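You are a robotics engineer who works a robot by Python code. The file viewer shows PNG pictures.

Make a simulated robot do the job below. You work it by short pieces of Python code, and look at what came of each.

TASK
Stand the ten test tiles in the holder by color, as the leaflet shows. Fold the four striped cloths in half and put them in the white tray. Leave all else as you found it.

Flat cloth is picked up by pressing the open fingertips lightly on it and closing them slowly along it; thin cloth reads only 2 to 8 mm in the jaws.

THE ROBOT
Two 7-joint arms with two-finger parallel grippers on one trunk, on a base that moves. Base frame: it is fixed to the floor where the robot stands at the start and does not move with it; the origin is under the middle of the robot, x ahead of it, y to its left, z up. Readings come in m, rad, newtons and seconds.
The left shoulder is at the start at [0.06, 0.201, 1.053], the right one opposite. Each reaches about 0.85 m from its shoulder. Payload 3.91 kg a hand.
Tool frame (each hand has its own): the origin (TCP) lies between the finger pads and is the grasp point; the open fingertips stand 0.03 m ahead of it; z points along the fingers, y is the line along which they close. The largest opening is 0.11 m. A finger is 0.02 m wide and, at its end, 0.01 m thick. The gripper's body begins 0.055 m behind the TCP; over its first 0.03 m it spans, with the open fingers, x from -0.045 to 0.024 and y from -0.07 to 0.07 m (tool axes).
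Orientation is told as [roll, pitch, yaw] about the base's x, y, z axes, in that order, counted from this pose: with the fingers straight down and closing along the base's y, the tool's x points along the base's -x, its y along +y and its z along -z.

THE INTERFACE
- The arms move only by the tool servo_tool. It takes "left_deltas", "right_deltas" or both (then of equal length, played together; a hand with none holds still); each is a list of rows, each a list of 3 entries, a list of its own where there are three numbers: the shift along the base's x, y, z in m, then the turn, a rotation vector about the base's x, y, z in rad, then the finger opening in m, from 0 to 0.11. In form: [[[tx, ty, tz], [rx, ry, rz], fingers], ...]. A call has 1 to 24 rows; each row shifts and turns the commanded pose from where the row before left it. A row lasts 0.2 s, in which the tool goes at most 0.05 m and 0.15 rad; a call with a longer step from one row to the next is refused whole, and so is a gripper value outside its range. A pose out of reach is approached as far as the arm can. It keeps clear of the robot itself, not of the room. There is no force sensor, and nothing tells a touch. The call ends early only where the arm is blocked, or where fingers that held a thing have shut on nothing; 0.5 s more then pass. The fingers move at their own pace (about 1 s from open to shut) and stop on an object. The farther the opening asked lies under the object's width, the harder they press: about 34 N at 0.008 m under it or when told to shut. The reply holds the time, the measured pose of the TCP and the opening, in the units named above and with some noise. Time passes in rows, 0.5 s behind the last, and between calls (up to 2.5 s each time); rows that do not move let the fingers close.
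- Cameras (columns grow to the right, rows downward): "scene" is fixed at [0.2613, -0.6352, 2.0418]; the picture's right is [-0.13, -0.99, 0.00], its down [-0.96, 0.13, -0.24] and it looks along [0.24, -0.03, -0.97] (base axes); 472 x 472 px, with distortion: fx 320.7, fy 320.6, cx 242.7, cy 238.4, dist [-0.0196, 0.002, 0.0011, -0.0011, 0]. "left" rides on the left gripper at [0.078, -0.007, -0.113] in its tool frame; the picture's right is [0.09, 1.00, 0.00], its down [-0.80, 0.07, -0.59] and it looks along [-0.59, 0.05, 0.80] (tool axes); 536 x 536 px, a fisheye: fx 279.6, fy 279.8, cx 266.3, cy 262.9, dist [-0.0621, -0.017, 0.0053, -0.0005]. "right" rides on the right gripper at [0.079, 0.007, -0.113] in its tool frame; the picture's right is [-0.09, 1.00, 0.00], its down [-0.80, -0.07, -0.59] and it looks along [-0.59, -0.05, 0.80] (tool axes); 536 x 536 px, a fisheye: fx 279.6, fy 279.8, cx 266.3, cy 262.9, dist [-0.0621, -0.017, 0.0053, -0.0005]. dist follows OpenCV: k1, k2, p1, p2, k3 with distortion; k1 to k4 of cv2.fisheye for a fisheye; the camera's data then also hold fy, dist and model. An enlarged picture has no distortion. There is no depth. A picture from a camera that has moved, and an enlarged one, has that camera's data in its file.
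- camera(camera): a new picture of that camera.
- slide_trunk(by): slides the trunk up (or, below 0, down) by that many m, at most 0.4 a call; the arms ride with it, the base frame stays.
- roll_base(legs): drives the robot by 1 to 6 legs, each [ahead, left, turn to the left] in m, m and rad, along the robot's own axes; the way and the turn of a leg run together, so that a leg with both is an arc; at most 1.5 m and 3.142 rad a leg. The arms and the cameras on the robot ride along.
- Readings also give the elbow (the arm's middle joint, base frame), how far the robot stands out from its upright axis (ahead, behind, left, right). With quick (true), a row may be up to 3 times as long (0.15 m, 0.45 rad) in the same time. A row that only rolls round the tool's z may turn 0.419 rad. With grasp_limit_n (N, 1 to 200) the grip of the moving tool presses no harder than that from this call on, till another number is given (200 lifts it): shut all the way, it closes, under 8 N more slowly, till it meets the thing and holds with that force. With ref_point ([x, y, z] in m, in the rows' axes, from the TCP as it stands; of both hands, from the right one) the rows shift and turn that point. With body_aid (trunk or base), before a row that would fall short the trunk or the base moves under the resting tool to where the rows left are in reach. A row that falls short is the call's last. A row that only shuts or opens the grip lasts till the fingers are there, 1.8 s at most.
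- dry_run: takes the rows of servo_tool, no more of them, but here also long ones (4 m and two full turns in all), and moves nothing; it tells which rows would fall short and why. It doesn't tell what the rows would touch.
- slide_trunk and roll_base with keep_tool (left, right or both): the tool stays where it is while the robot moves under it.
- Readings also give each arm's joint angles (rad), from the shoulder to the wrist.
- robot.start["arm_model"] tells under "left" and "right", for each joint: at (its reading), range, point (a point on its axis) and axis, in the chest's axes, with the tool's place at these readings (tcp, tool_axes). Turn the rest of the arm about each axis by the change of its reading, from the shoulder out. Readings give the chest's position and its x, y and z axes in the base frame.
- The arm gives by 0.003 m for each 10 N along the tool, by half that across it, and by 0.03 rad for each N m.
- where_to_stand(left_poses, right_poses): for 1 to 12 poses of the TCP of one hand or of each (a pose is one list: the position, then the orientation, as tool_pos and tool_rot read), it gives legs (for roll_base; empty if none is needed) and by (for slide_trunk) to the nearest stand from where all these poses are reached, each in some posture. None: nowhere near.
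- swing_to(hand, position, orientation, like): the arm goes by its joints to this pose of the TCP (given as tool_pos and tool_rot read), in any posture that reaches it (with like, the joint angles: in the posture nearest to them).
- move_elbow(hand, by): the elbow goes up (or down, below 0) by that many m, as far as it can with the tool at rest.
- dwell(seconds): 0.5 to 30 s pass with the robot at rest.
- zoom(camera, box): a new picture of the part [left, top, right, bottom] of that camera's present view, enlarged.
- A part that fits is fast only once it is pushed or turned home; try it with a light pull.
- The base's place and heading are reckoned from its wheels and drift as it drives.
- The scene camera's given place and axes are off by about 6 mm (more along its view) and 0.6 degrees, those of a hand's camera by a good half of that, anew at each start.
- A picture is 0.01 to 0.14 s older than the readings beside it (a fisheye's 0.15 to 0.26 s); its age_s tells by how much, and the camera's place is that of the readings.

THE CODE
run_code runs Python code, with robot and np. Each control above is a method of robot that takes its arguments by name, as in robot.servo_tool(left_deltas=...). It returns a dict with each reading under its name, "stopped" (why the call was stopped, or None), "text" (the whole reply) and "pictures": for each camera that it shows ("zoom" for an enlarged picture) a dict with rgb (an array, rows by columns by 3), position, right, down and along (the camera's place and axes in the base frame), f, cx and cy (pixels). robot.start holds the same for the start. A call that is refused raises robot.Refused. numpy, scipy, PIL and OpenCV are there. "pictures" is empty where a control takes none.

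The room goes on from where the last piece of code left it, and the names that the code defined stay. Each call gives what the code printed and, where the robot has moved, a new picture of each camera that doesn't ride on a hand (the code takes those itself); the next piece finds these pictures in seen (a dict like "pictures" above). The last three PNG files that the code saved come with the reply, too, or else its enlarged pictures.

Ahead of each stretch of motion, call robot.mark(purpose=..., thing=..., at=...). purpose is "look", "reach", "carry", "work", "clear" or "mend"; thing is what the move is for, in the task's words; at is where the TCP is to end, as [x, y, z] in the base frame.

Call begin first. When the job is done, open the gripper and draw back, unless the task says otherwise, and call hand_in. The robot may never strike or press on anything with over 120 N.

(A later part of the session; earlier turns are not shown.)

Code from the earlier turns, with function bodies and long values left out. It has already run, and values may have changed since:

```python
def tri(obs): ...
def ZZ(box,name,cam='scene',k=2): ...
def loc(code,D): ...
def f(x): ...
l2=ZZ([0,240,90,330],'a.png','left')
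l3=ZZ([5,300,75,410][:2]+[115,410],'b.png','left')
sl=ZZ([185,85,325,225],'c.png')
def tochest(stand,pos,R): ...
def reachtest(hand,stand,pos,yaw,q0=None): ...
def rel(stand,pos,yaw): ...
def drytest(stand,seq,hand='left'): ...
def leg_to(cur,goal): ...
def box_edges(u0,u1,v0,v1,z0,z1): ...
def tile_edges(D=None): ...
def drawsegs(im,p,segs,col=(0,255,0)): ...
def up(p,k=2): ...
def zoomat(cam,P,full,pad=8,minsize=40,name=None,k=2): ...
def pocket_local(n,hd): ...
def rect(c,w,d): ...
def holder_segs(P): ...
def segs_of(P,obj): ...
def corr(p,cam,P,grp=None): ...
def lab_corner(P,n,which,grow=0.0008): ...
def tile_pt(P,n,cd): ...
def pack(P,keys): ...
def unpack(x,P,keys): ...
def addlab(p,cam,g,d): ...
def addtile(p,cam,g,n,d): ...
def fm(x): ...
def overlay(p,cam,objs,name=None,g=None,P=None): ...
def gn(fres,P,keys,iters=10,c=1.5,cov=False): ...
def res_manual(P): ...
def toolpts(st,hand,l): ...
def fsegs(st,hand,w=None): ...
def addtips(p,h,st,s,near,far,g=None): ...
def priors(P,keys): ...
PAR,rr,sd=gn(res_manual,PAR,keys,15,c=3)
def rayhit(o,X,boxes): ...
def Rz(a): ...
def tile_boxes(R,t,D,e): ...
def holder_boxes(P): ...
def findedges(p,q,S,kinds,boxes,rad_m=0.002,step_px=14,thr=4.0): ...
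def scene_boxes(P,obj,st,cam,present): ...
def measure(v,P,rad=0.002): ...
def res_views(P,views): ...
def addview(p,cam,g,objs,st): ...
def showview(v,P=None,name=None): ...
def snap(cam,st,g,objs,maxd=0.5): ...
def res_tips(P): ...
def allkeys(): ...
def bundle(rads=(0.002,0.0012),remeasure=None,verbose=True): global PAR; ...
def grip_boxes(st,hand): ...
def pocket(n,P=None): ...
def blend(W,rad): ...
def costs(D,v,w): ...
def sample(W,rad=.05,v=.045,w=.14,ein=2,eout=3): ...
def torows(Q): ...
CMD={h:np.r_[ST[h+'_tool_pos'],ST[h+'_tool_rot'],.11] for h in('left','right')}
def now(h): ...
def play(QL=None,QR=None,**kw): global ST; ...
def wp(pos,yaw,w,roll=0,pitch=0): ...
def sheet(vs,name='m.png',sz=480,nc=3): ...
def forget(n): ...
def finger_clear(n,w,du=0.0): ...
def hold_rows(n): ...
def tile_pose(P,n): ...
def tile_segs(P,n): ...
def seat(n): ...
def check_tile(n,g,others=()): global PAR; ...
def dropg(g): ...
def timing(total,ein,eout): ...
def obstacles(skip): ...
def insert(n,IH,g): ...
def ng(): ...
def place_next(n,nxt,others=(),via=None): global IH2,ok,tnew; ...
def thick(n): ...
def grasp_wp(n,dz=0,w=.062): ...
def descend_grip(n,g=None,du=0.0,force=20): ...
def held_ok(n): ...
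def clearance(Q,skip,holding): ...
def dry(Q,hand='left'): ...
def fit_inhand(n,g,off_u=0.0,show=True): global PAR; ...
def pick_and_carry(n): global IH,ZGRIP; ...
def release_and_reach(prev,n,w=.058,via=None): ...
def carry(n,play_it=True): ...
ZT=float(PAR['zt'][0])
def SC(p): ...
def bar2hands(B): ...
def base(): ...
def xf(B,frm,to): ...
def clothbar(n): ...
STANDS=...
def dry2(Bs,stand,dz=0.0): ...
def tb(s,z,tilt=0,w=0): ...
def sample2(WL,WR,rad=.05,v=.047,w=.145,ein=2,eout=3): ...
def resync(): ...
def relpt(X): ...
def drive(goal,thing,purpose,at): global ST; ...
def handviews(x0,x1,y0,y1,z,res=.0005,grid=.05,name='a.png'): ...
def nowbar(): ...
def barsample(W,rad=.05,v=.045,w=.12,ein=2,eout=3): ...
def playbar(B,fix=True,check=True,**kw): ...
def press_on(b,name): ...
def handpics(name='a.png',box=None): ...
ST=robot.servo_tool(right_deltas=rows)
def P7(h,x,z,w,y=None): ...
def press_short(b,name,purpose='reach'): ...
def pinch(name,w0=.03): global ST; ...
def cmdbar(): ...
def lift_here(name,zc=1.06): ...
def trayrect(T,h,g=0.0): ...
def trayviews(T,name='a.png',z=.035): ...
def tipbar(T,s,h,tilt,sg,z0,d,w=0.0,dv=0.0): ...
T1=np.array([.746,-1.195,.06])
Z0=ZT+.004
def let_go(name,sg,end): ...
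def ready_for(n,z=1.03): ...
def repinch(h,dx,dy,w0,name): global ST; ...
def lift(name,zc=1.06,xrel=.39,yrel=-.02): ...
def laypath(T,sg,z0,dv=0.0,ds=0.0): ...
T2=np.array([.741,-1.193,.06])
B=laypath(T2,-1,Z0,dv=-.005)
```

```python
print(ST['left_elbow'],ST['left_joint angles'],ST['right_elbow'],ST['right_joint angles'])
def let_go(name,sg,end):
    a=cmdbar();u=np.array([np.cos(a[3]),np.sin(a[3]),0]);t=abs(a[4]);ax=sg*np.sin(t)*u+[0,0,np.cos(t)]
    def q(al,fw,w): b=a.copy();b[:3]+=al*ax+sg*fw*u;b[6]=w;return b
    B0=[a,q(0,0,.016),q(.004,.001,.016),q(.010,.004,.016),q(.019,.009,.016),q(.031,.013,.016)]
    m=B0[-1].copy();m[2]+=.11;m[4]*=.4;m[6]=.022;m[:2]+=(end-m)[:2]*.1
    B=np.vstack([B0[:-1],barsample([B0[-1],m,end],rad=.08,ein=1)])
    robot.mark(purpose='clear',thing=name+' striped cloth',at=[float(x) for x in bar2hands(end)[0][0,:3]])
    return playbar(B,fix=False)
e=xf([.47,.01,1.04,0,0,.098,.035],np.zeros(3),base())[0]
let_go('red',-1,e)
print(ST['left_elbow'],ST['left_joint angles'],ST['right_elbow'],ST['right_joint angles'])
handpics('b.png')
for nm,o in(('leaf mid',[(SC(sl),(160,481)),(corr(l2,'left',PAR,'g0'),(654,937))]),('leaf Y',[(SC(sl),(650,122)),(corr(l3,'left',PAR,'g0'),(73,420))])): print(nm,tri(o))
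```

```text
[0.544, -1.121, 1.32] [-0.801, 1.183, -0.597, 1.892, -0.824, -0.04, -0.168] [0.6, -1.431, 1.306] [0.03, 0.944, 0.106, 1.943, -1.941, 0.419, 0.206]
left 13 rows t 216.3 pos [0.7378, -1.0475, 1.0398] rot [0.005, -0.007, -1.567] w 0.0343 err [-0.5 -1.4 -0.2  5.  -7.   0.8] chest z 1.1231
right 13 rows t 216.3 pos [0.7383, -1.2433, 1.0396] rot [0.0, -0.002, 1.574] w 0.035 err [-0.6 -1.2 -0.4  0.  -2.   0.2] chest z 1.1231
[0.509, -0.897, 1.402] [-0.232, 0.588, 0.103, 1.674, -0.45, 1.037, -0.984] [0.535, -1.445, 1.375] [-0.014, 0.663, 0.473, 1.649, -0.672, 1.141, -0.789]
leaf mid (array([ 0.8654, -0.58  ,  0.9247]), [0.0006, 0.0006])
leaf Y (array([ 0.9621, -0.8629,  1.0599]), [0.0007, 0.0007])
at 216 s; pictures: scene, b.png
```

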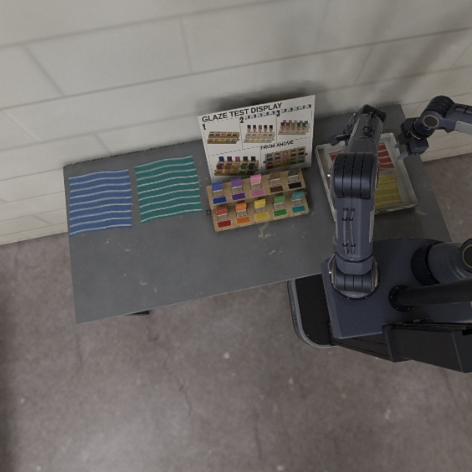

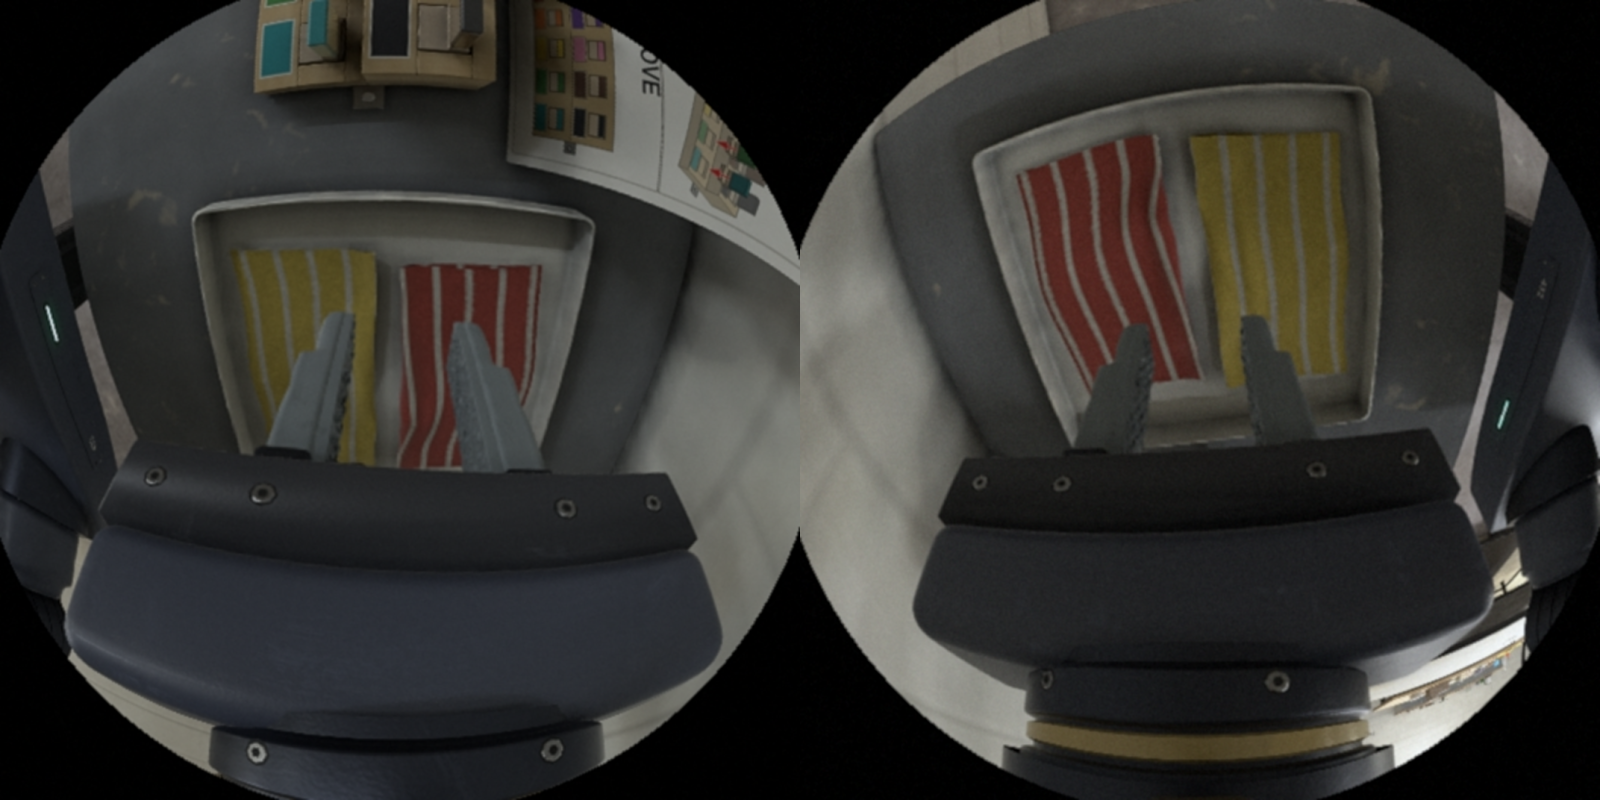

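```python
STANDS['teal']=np.array([.26,-.44,.07])
drive(STANDS['teal'],'teal striped cloth','reach',[.80,-.293,.83])
HV=handviews(.62,.98,-.66,-.22,ZT+.002,res=.0005,name='a.png')
print(nowbar())
_=ZZ([305,120,425,240],'b.png')
```

```text
drove [0.018 0.715 0.067] -> [ 0.2506 -0.4415  0.077 ] None t 220.3 0.0343 0.035
[ 0.7228 -0.3979  1.04    0.077  -0.0035  0.0982  0.035 ]
at 220 s; pictures: scene, a.png, b.png
```

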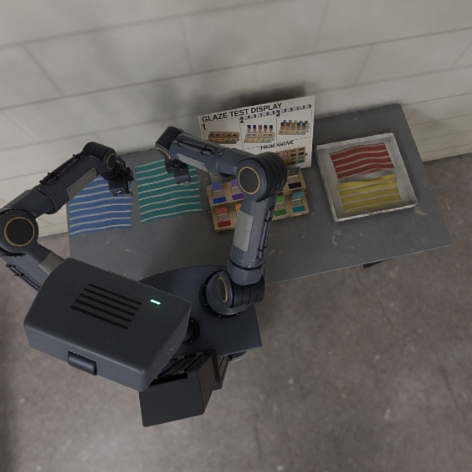

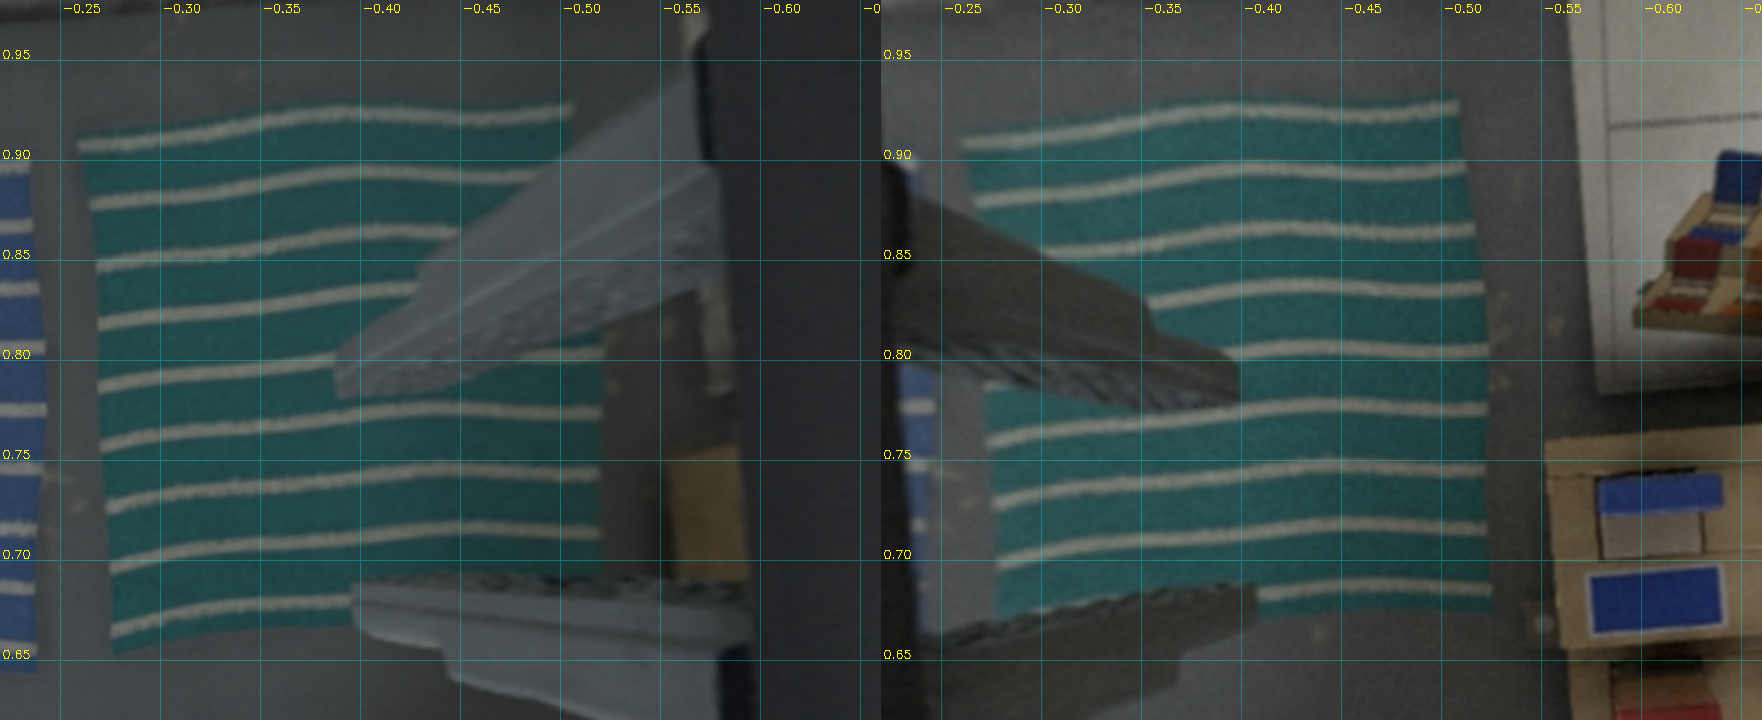

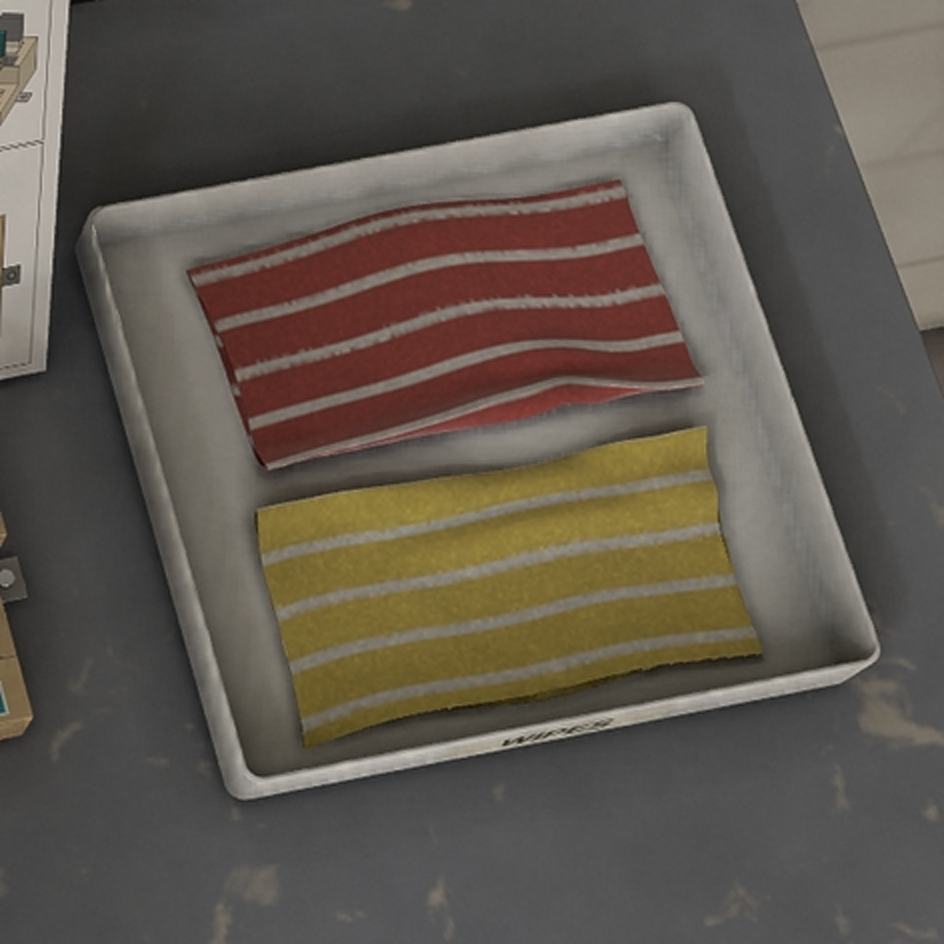

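```python
PIN=np.array([.7962,-.3955,ZT+.029,.068,0,.0995,.035])
press_on(PIN,'teal')
handpics('b.png',[130,80,410,360])
zerr=[now(h)[2]-CMD[h][2] for h in CMD];print(zerr)
```

```text
left 11 rows t 222.8 pos [0.7895, -0.2959, 0.8318] rot [0.002, -0.005, -1.499] w 0.0343 err [ 0.1  0.3  3.   2.  -5.   3.8] chest z 1.1234
right 11 rows t 222.8 pos [0.8026, -0.4942, 0.8315] rot [0.002, -0.002, 1.641] w 0.035 err [-0.4  0.6  2.7  2.  -2.   2.2] chest z 1.1234
[np.float64(0.0029813354733891906), np.float64(0.0026813354733892236)]
at 223 s; pictures: scene, b.png
```

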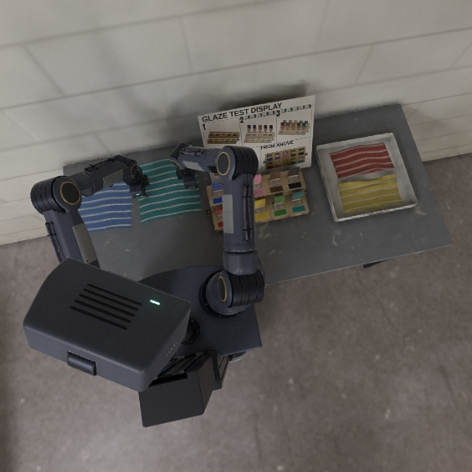

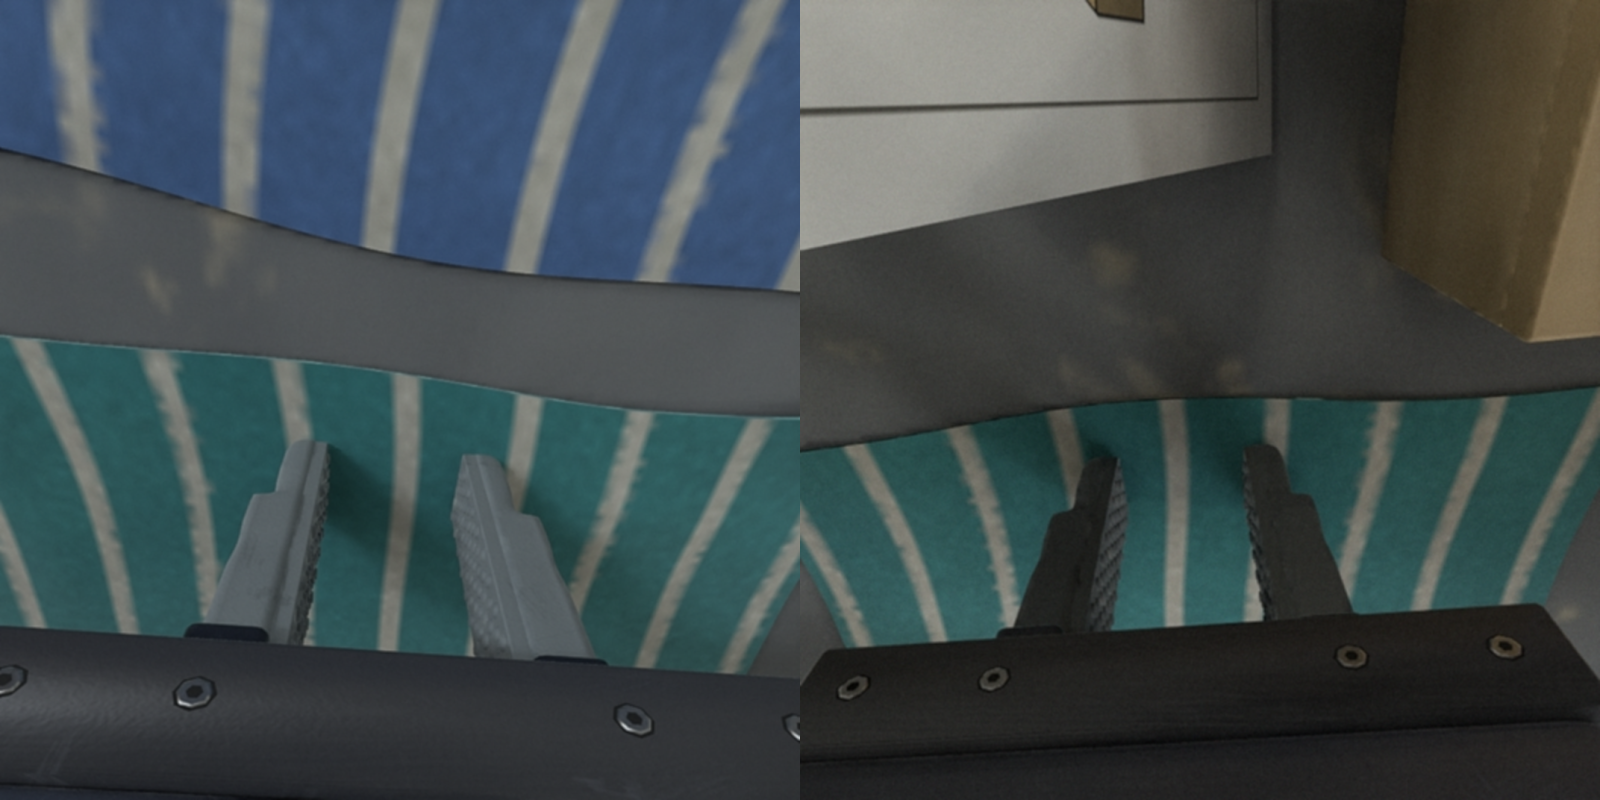

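```python
pinch('teal',.035)
handpics('a.png',[130,80,410,360])
```

```text
None 226.3 0.0023 0.0026 [0.7898, -0.2959, 0.8318] [0.8032, -0.494, 0.8315]
at 226 s; pictures: scene, a.png
```

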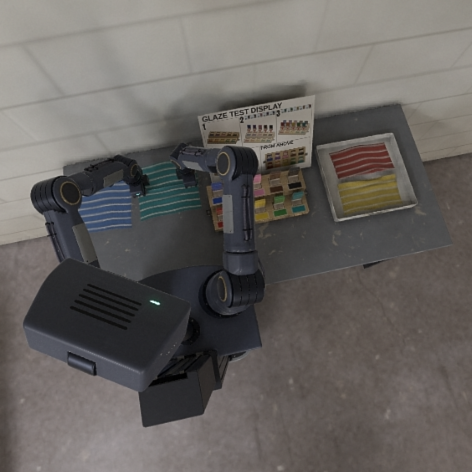

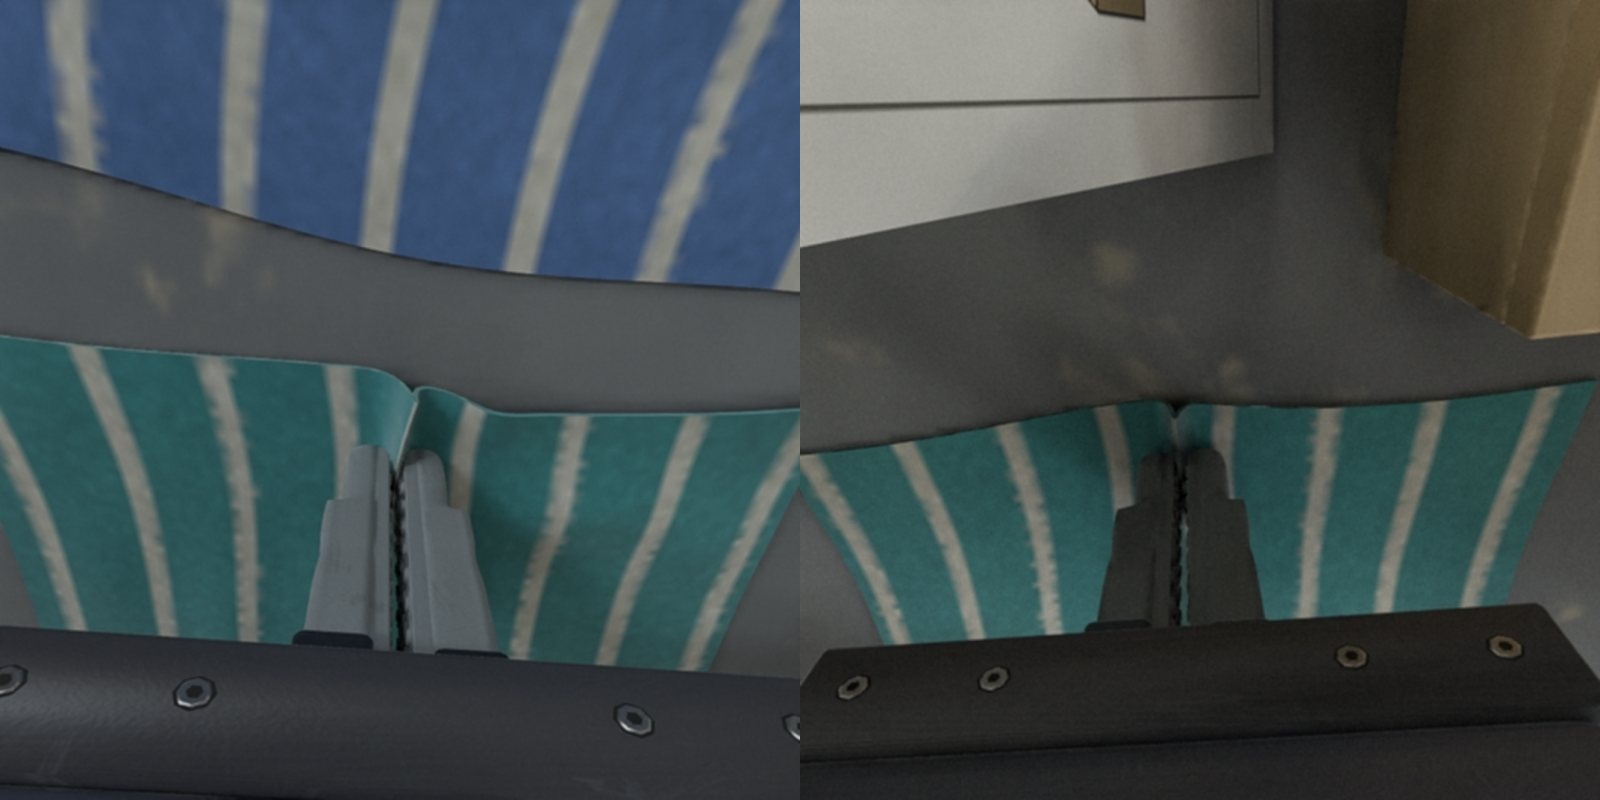

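```python
lift('teal',zc=1.075,xrel=.39,yrel=.015)
handpics('b.png',[150,90,390,330])
assert ST['left_width']>.0015 and ST['right_width']>.0015
drive(STANDS['tray'],'teal striped cloth','carry',[.725,-1.10,.85])
TV=trayviews(T2);print(nowbar())
```

```text
left 15 rows t 229.7 pos [0.6278, -0.2974, 1.0751] rot [0.003, -0.007, -1.464] w 0.0023 err [ 0.   0.1  0.1  3.  -7.  -0.2] chest z 1.1235
right 15 rows t 229.7 pos [0.6487, -0.4945, 1.0751] rot [-0.002, -0.005, 1.679] w 0.0026 err [-0.3  0.9  0.1 -2.  -5.   1.2] chest z 1.1235
drove [-0.007 -0.694 -0.077] -> [ 0.2751 -1.1088  0.006 ] None t 234.3 0.0023 0.0026
[ 0.6628 -1.0928  1.0751  0.0373 -0.0015  0.0992  0.    ]
at 234 s; pictures: scene, b.png, a.png
```

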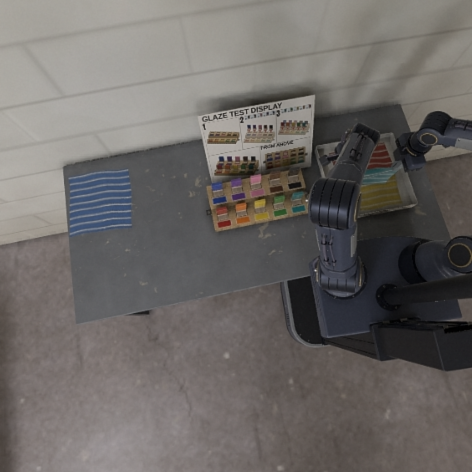

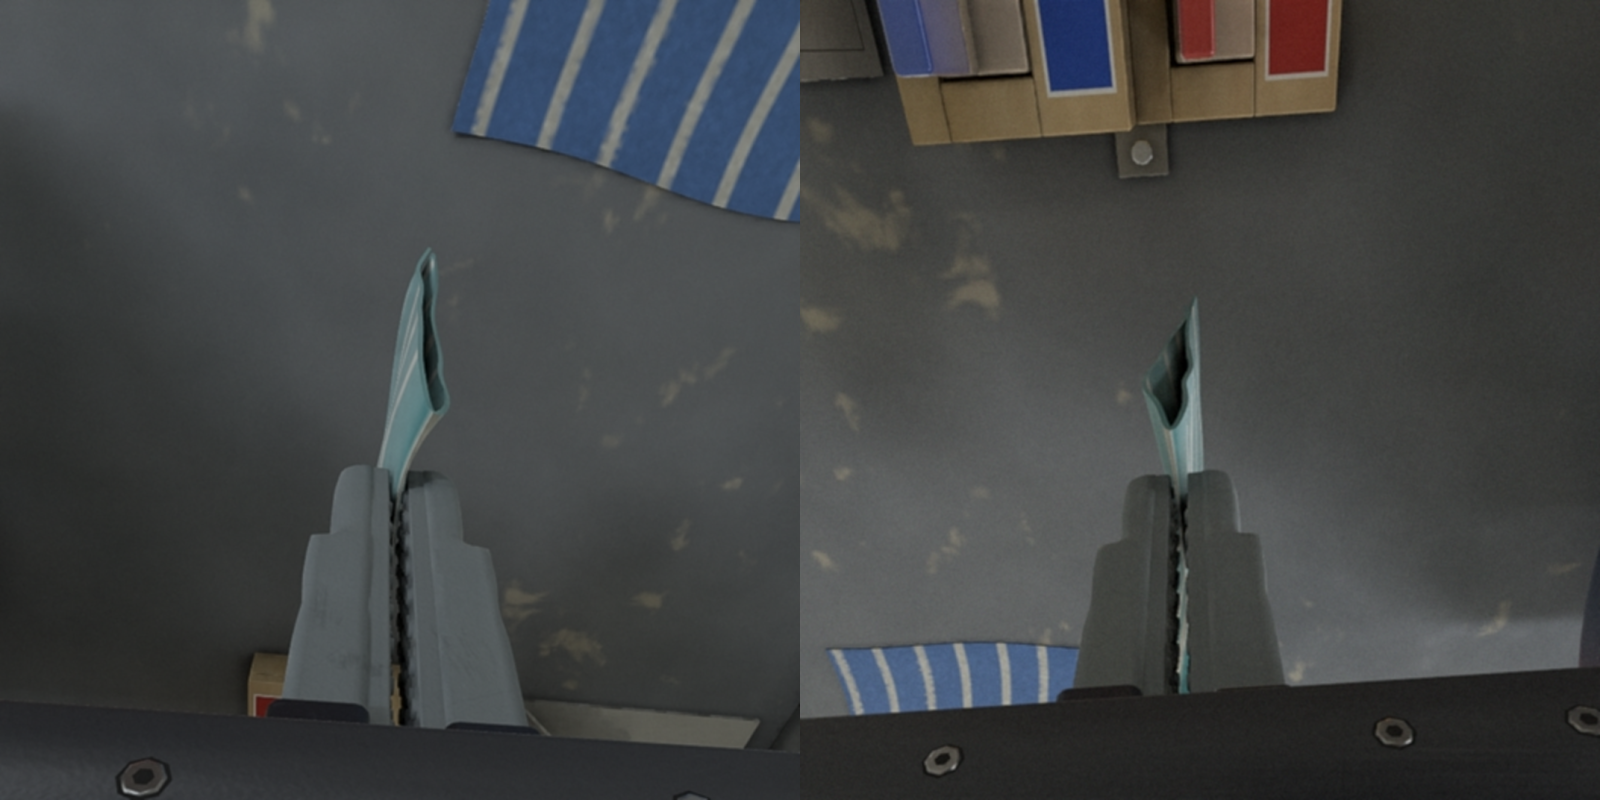

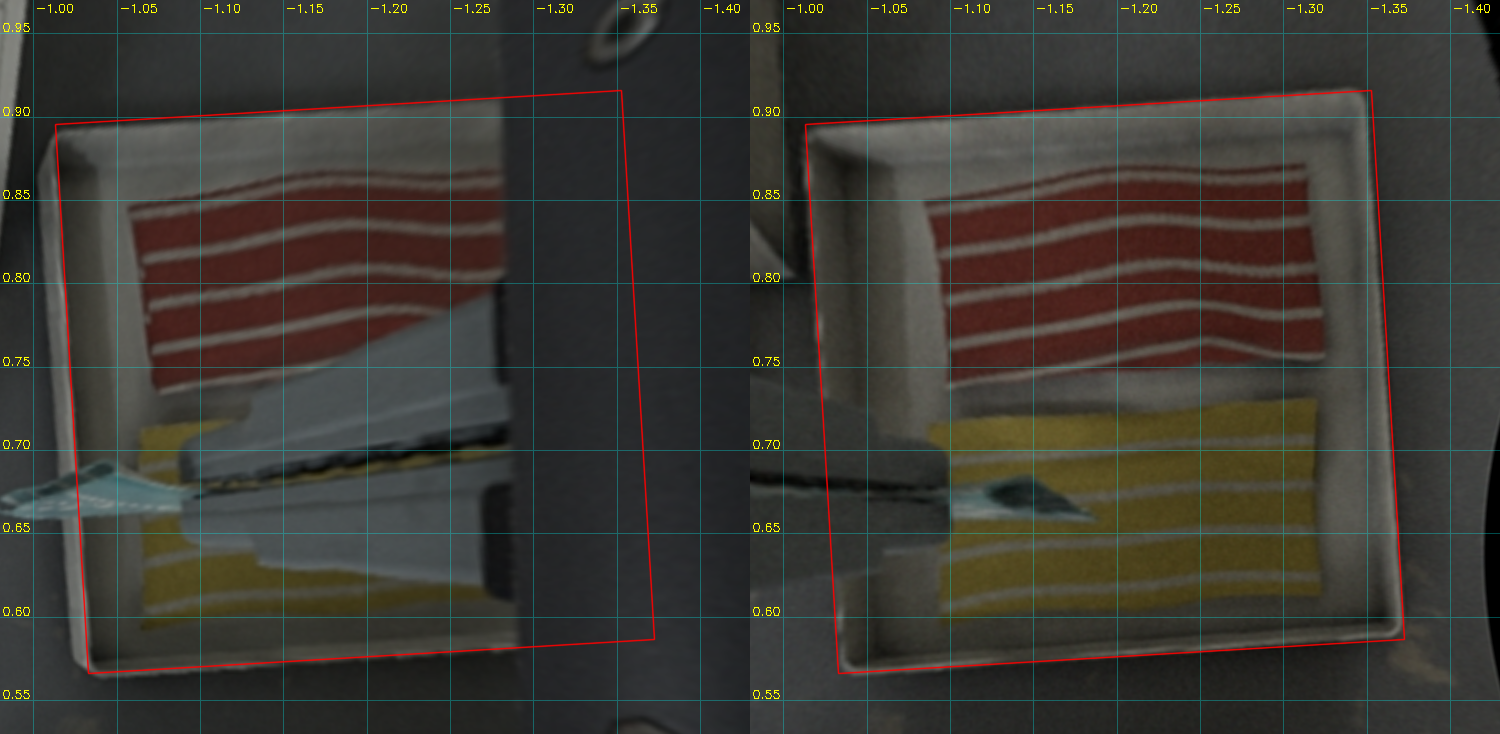

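```python
def laypath2(T,sg,z0,dv=0.0,ds=0.0):
    B=laypath(T,sg,z0,dv,ds)
    B[-5:,2]+=np.array([.001,.002,.003,.004,.004]);return B
T3=np.array([.740,-1.191,.06])
B=laypath2(T3,+1,ZT+.009,dv=-.005,ds=.005);print(len(B));assert len(B)<=25
robot.mark(purpose='carry',thing='teal striped cloth',at=[float(x) for x in bar2hands(B[-1])[0][0,:3]])
playbar(B,fix=False)
handpics('a.png',[90,50,450,410])
_=ZZ([305,120,425,240],'b.png')
```

```text
24
left 23 rows t 239.2 pos [0.7272, -1.0984, 0.8522] rot [-0.398, -0.002, -1.51] w 0.0023 err [ 0.2 -1.  -0.3  2.  -2.   0.8] chest z 1.1235
right 23 rows t 239.2 pos [0.7394, -1.2961, 0.8526] rot [0.403, -0.003, 1.632] w 0.0026 err [ 0.5 -0.6  0.1  3.  -3.   1.2] chest z 1.1235
at 239 s; pictures: scene, a.png, b.png
```

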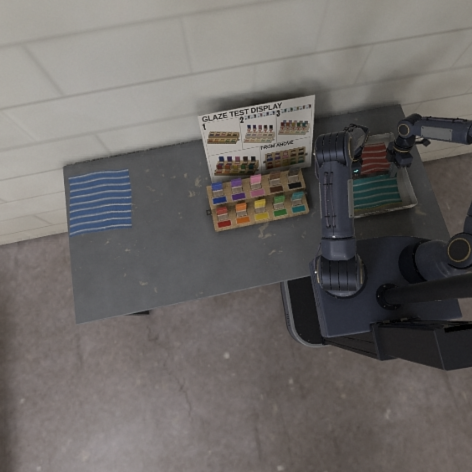

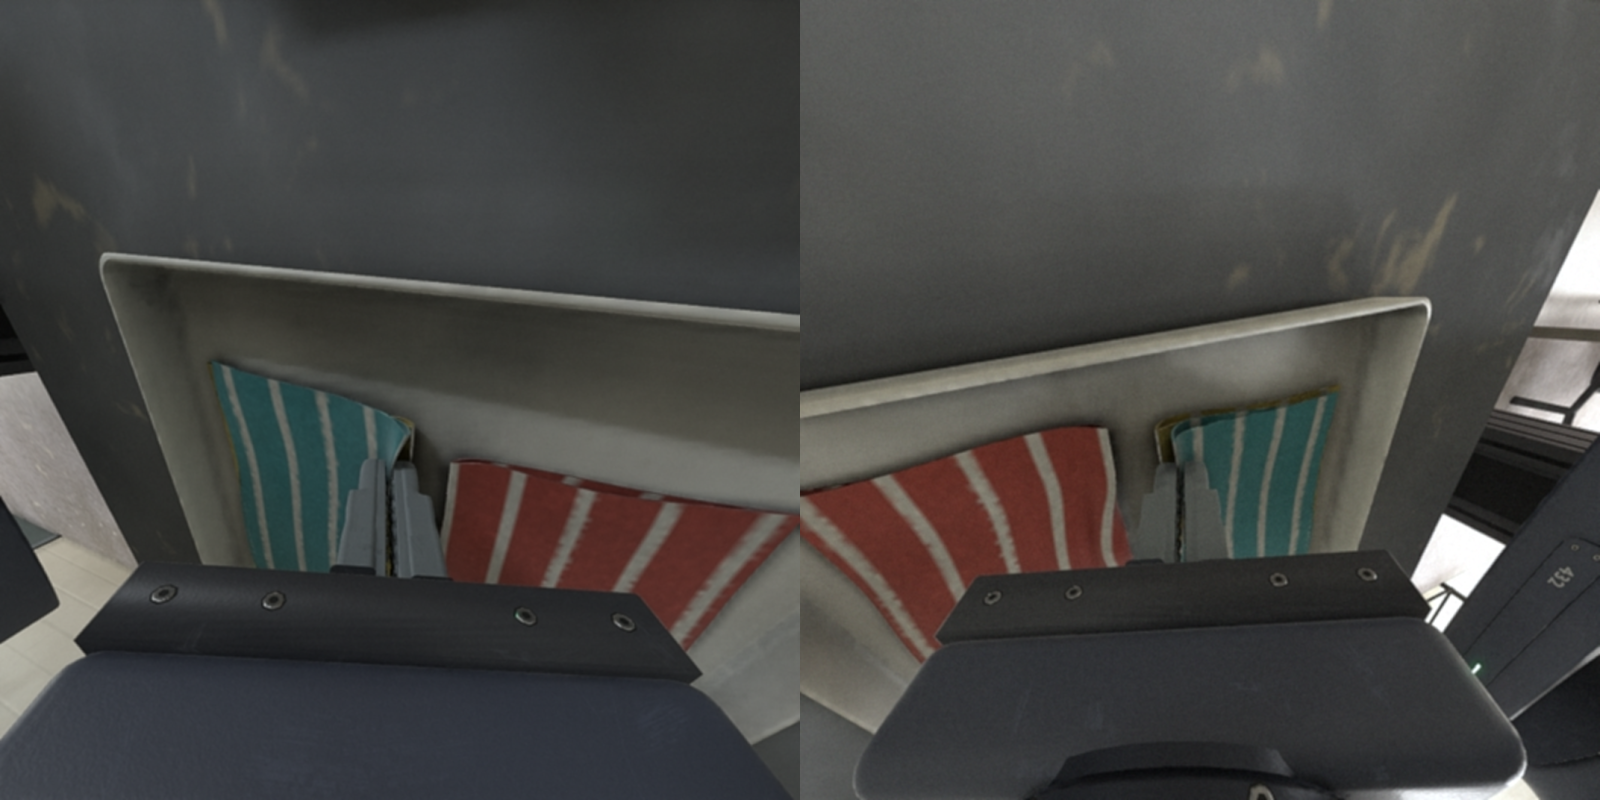

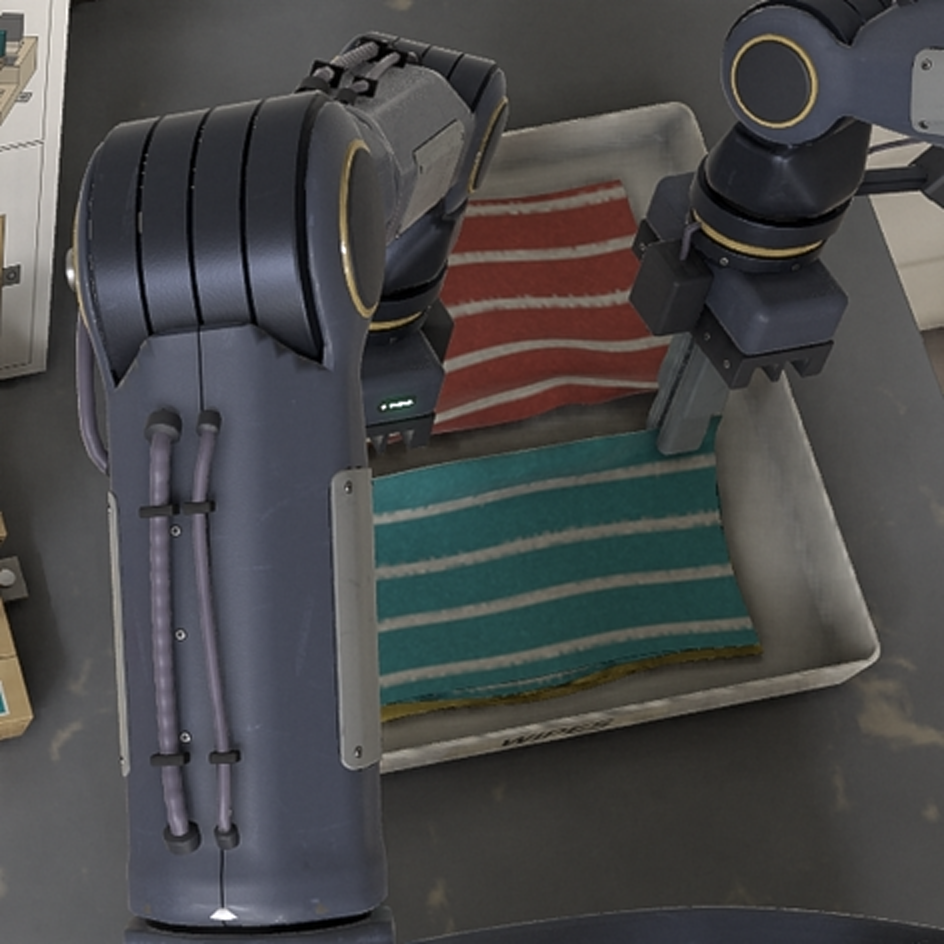

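```python
e=xf([.47,.12,1.04,-.2,0,.098,.035],np.zeros(3),base())[0]
let_go('teal',+1,e)
assert ST['stopped'] is None
handpics('c.png')
STANDS['blue']=np.array([.25,-.42,.25])
drive(STANDS['blue'],'blue striped cloth','reach',[.775,-.014,.83])
HV=handviews(.60,.96,-.32,.08,ZT+.002,res=.0005,name='a.png')
print(nowbar())
_=ZZ([305,120,425,240],'b.png')
```

```text
left 15 rows t 243.5 pos [0.7634, -0.8896, 1.0395] rot [0.0, -0.009, -1.768] w 0.0343 err [ 0.1  0.3 -0.5  0.  -9.  -3.2] chest z 1.1244
right 15 rows t 243.5 pos [0.7256, -1.0817, 1.0401] rot [0.007, 0.005, 1.377] w 0.0343 err [0.1 0.5 0.1 7.  5.  0.2] chest z 1.1244
drove [0.063 0.688 0.244] -> [ 0.2536 -0.4406  0.242 ] None t 247.4 0.0343 0.0343
[ 0.6789 -0.2105  1.0402  0.0451  0.0025  0.0975  0.035 ]
at 247 s; pictures: scene, c.png, a.png, b.png
```

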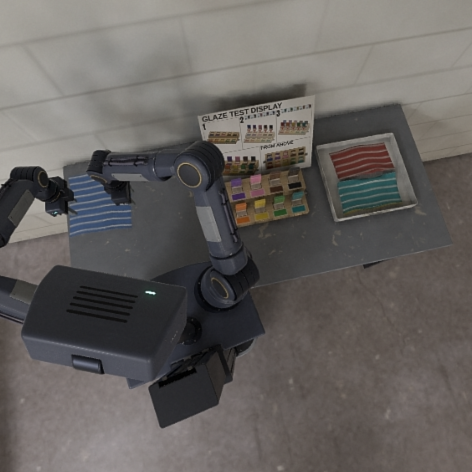

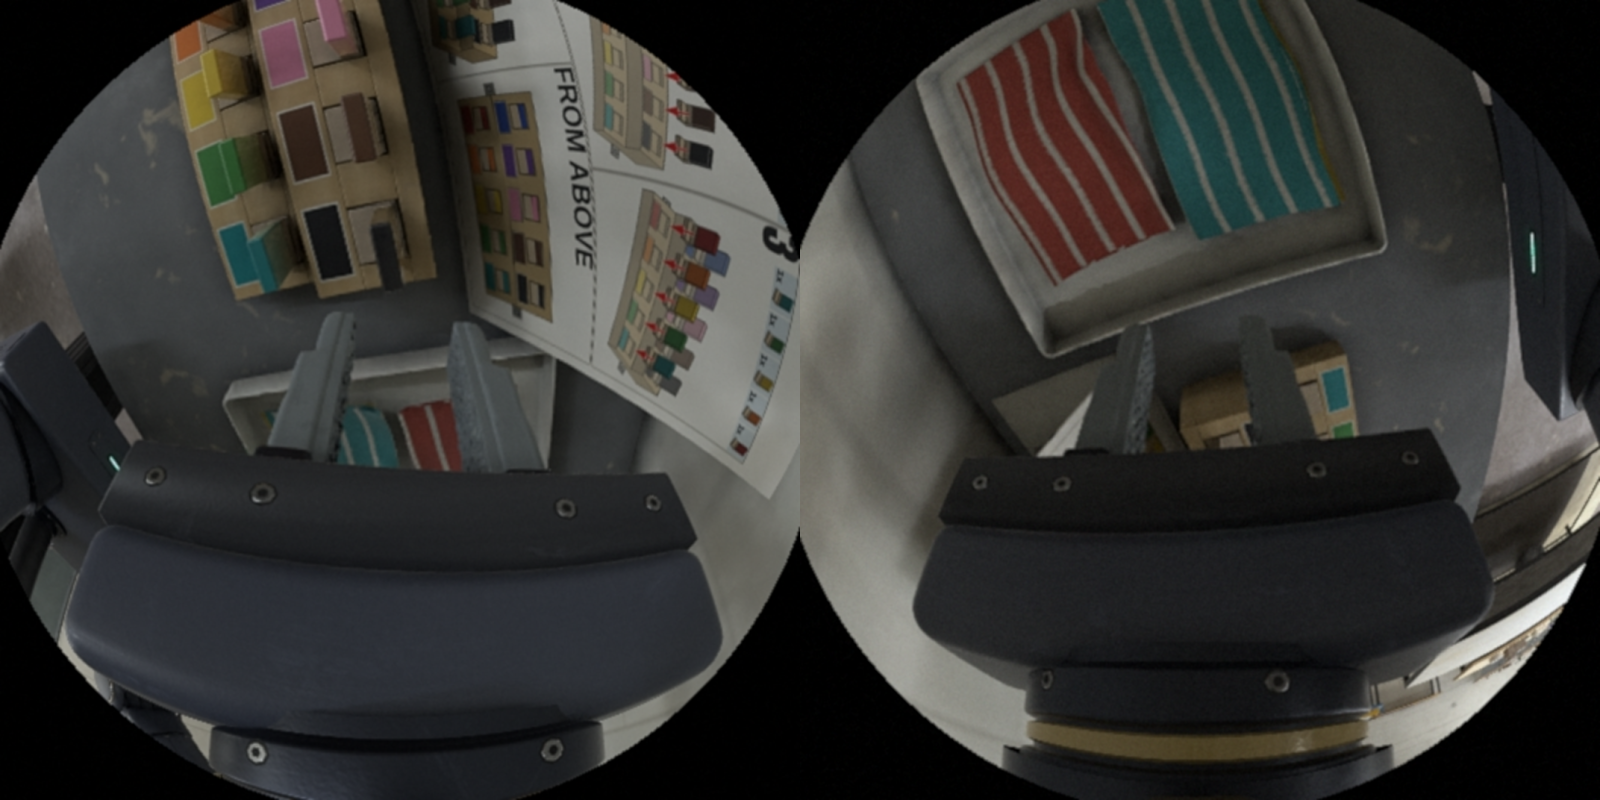

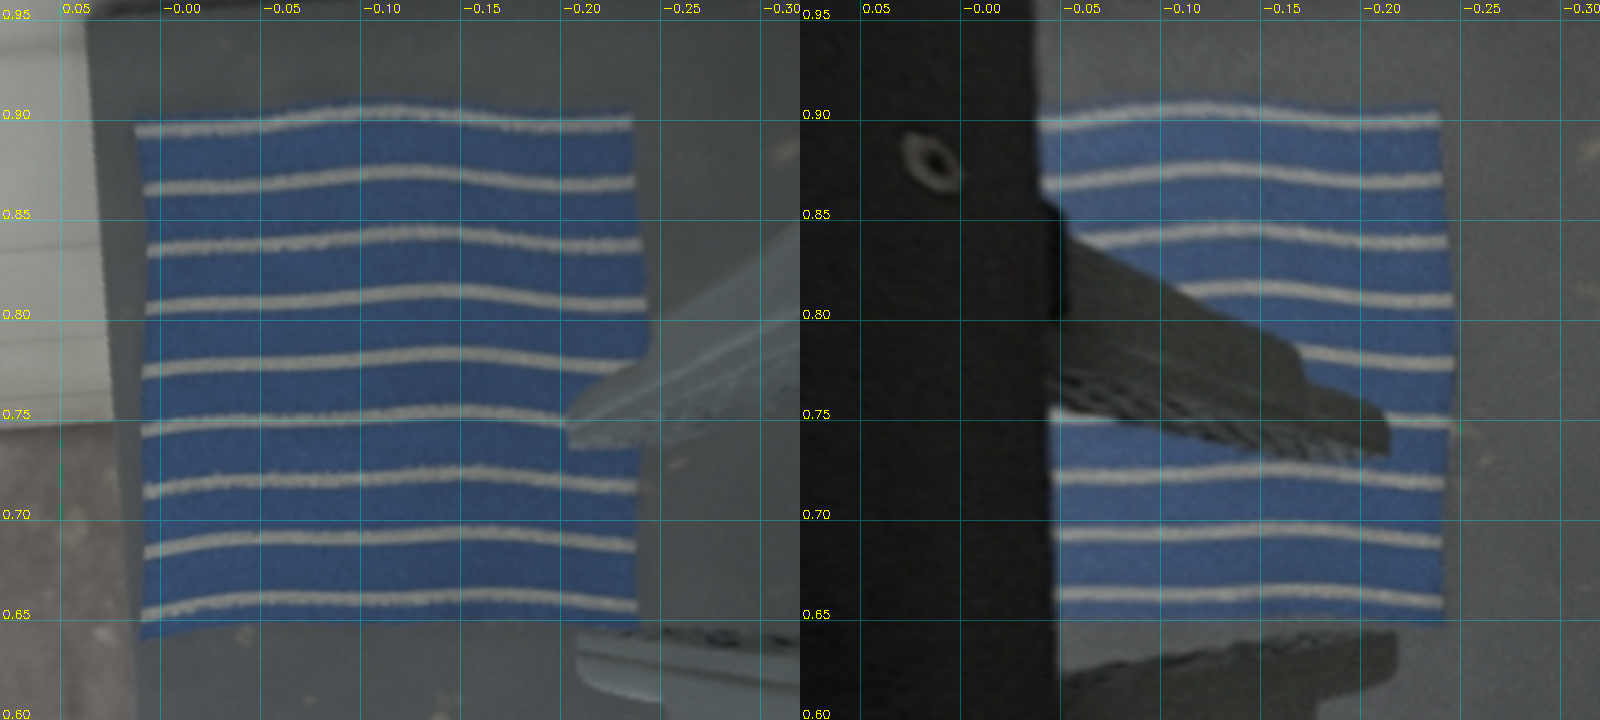

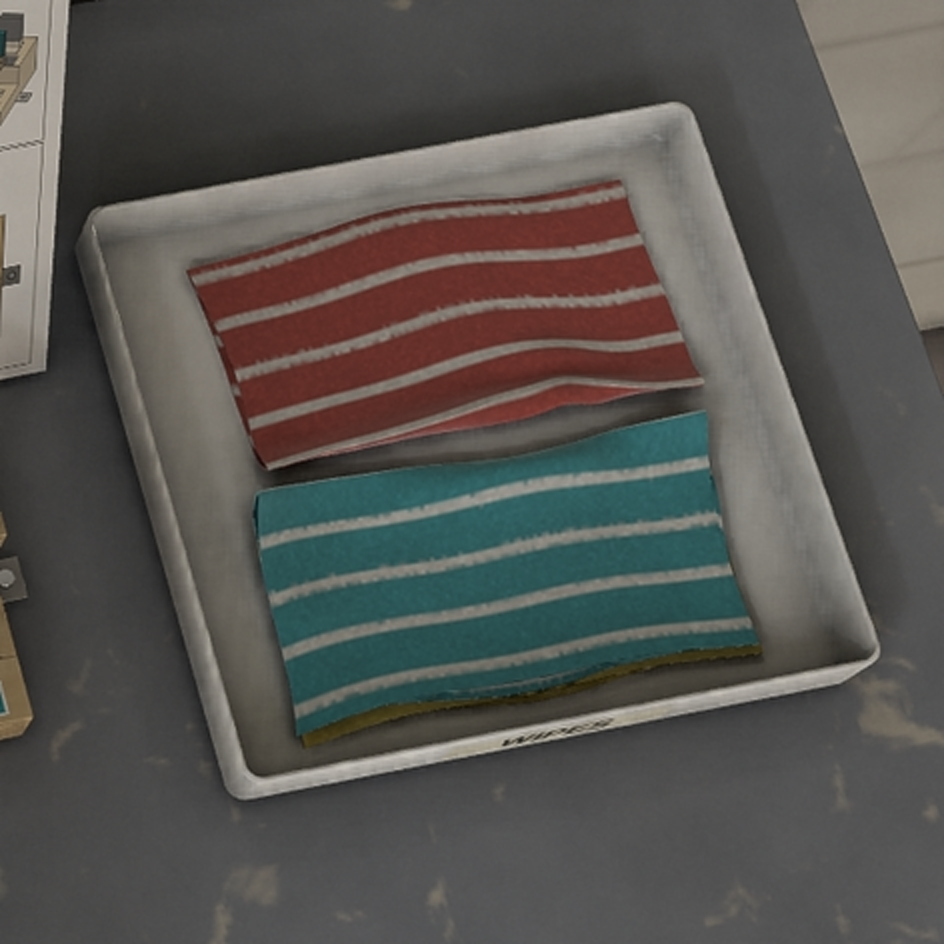

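```python
PIN=np.array([.777,-.118,ZT+.029,.012,0,.0995,.035])
press_on(PIN,'blue')
handpics('b.png',[130,80,410,360])
```

```text
left 11 rows t 249.7 pos [0.7758, -0.0177, 0.8319] rot [0.002, -0.01, -1.565] w 0.0343 err [ -0.    0.8   3.1   2.  -10.   -6.2] chest z 1.1247
right 11 rows t 249.7 pos [0.778, -0.2165, 0.8315] rot [0.0, -0.002, 1.578] w 0.0343 err [-0.2  1.   2.7  0.  -2.  -4.8] chest z 1.1247
at 250 s; pictures: scene, b.png
```

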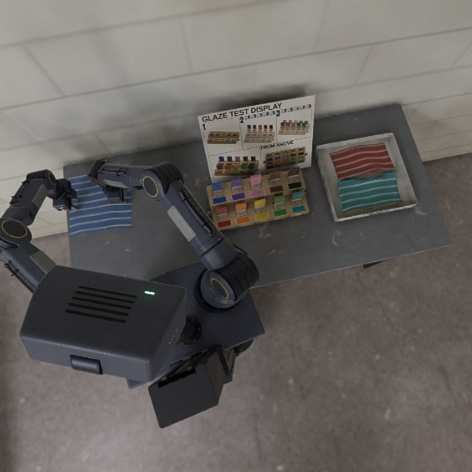

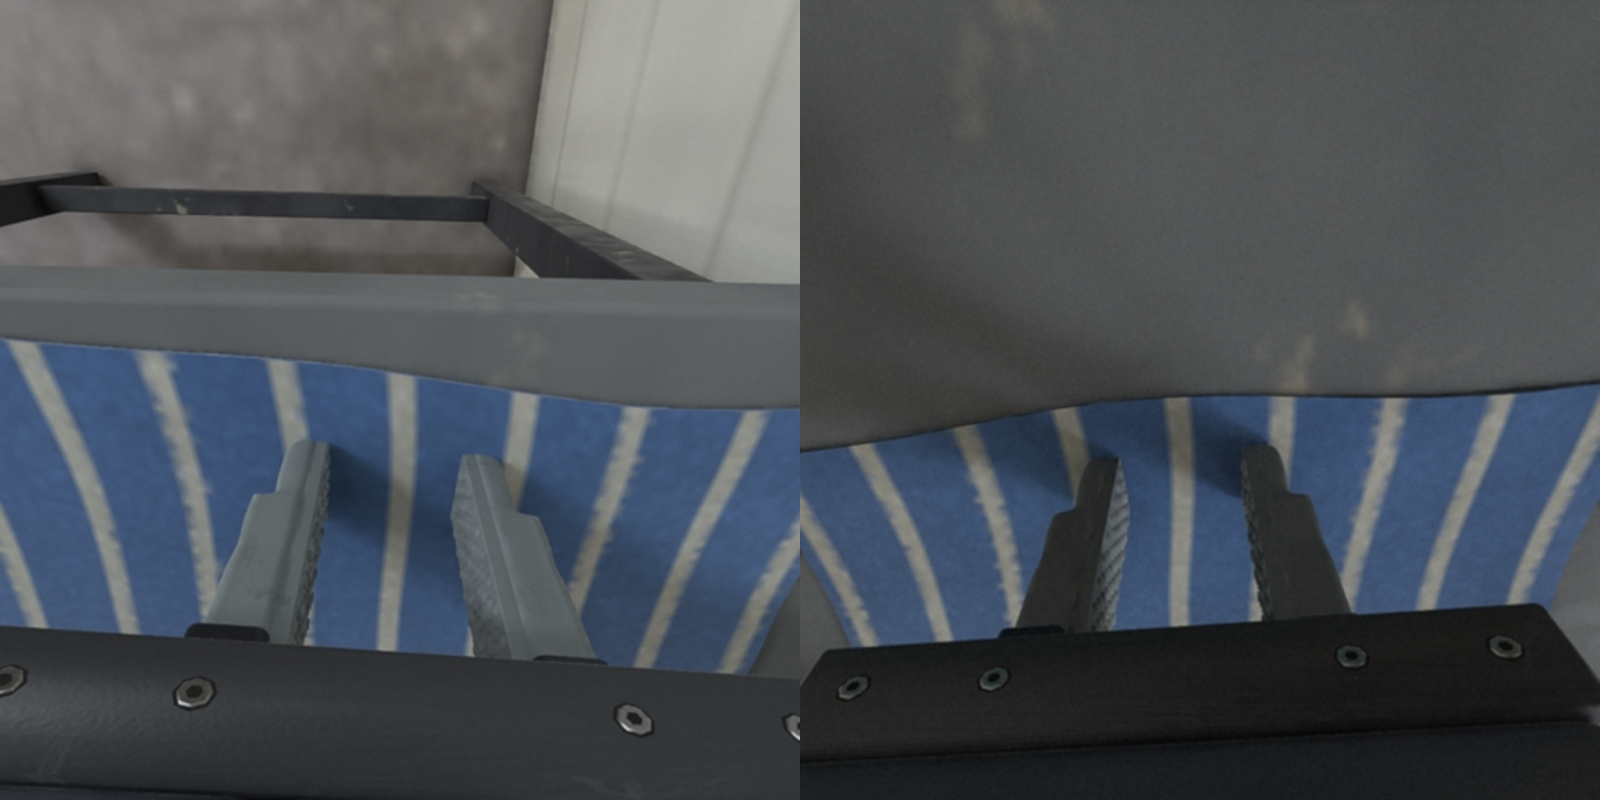

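```python
import inspect
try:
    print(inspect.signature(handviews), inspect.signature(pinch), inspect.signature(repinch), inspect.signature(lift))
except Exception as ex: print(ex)
handpics('a.png',[0,0,535,535])
```

```text
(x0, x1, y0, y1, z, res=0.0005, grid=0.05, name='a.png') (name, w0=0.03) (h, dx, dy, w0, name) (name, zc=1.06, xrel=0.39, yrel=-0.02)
at 250 s; pictures: a.png
```

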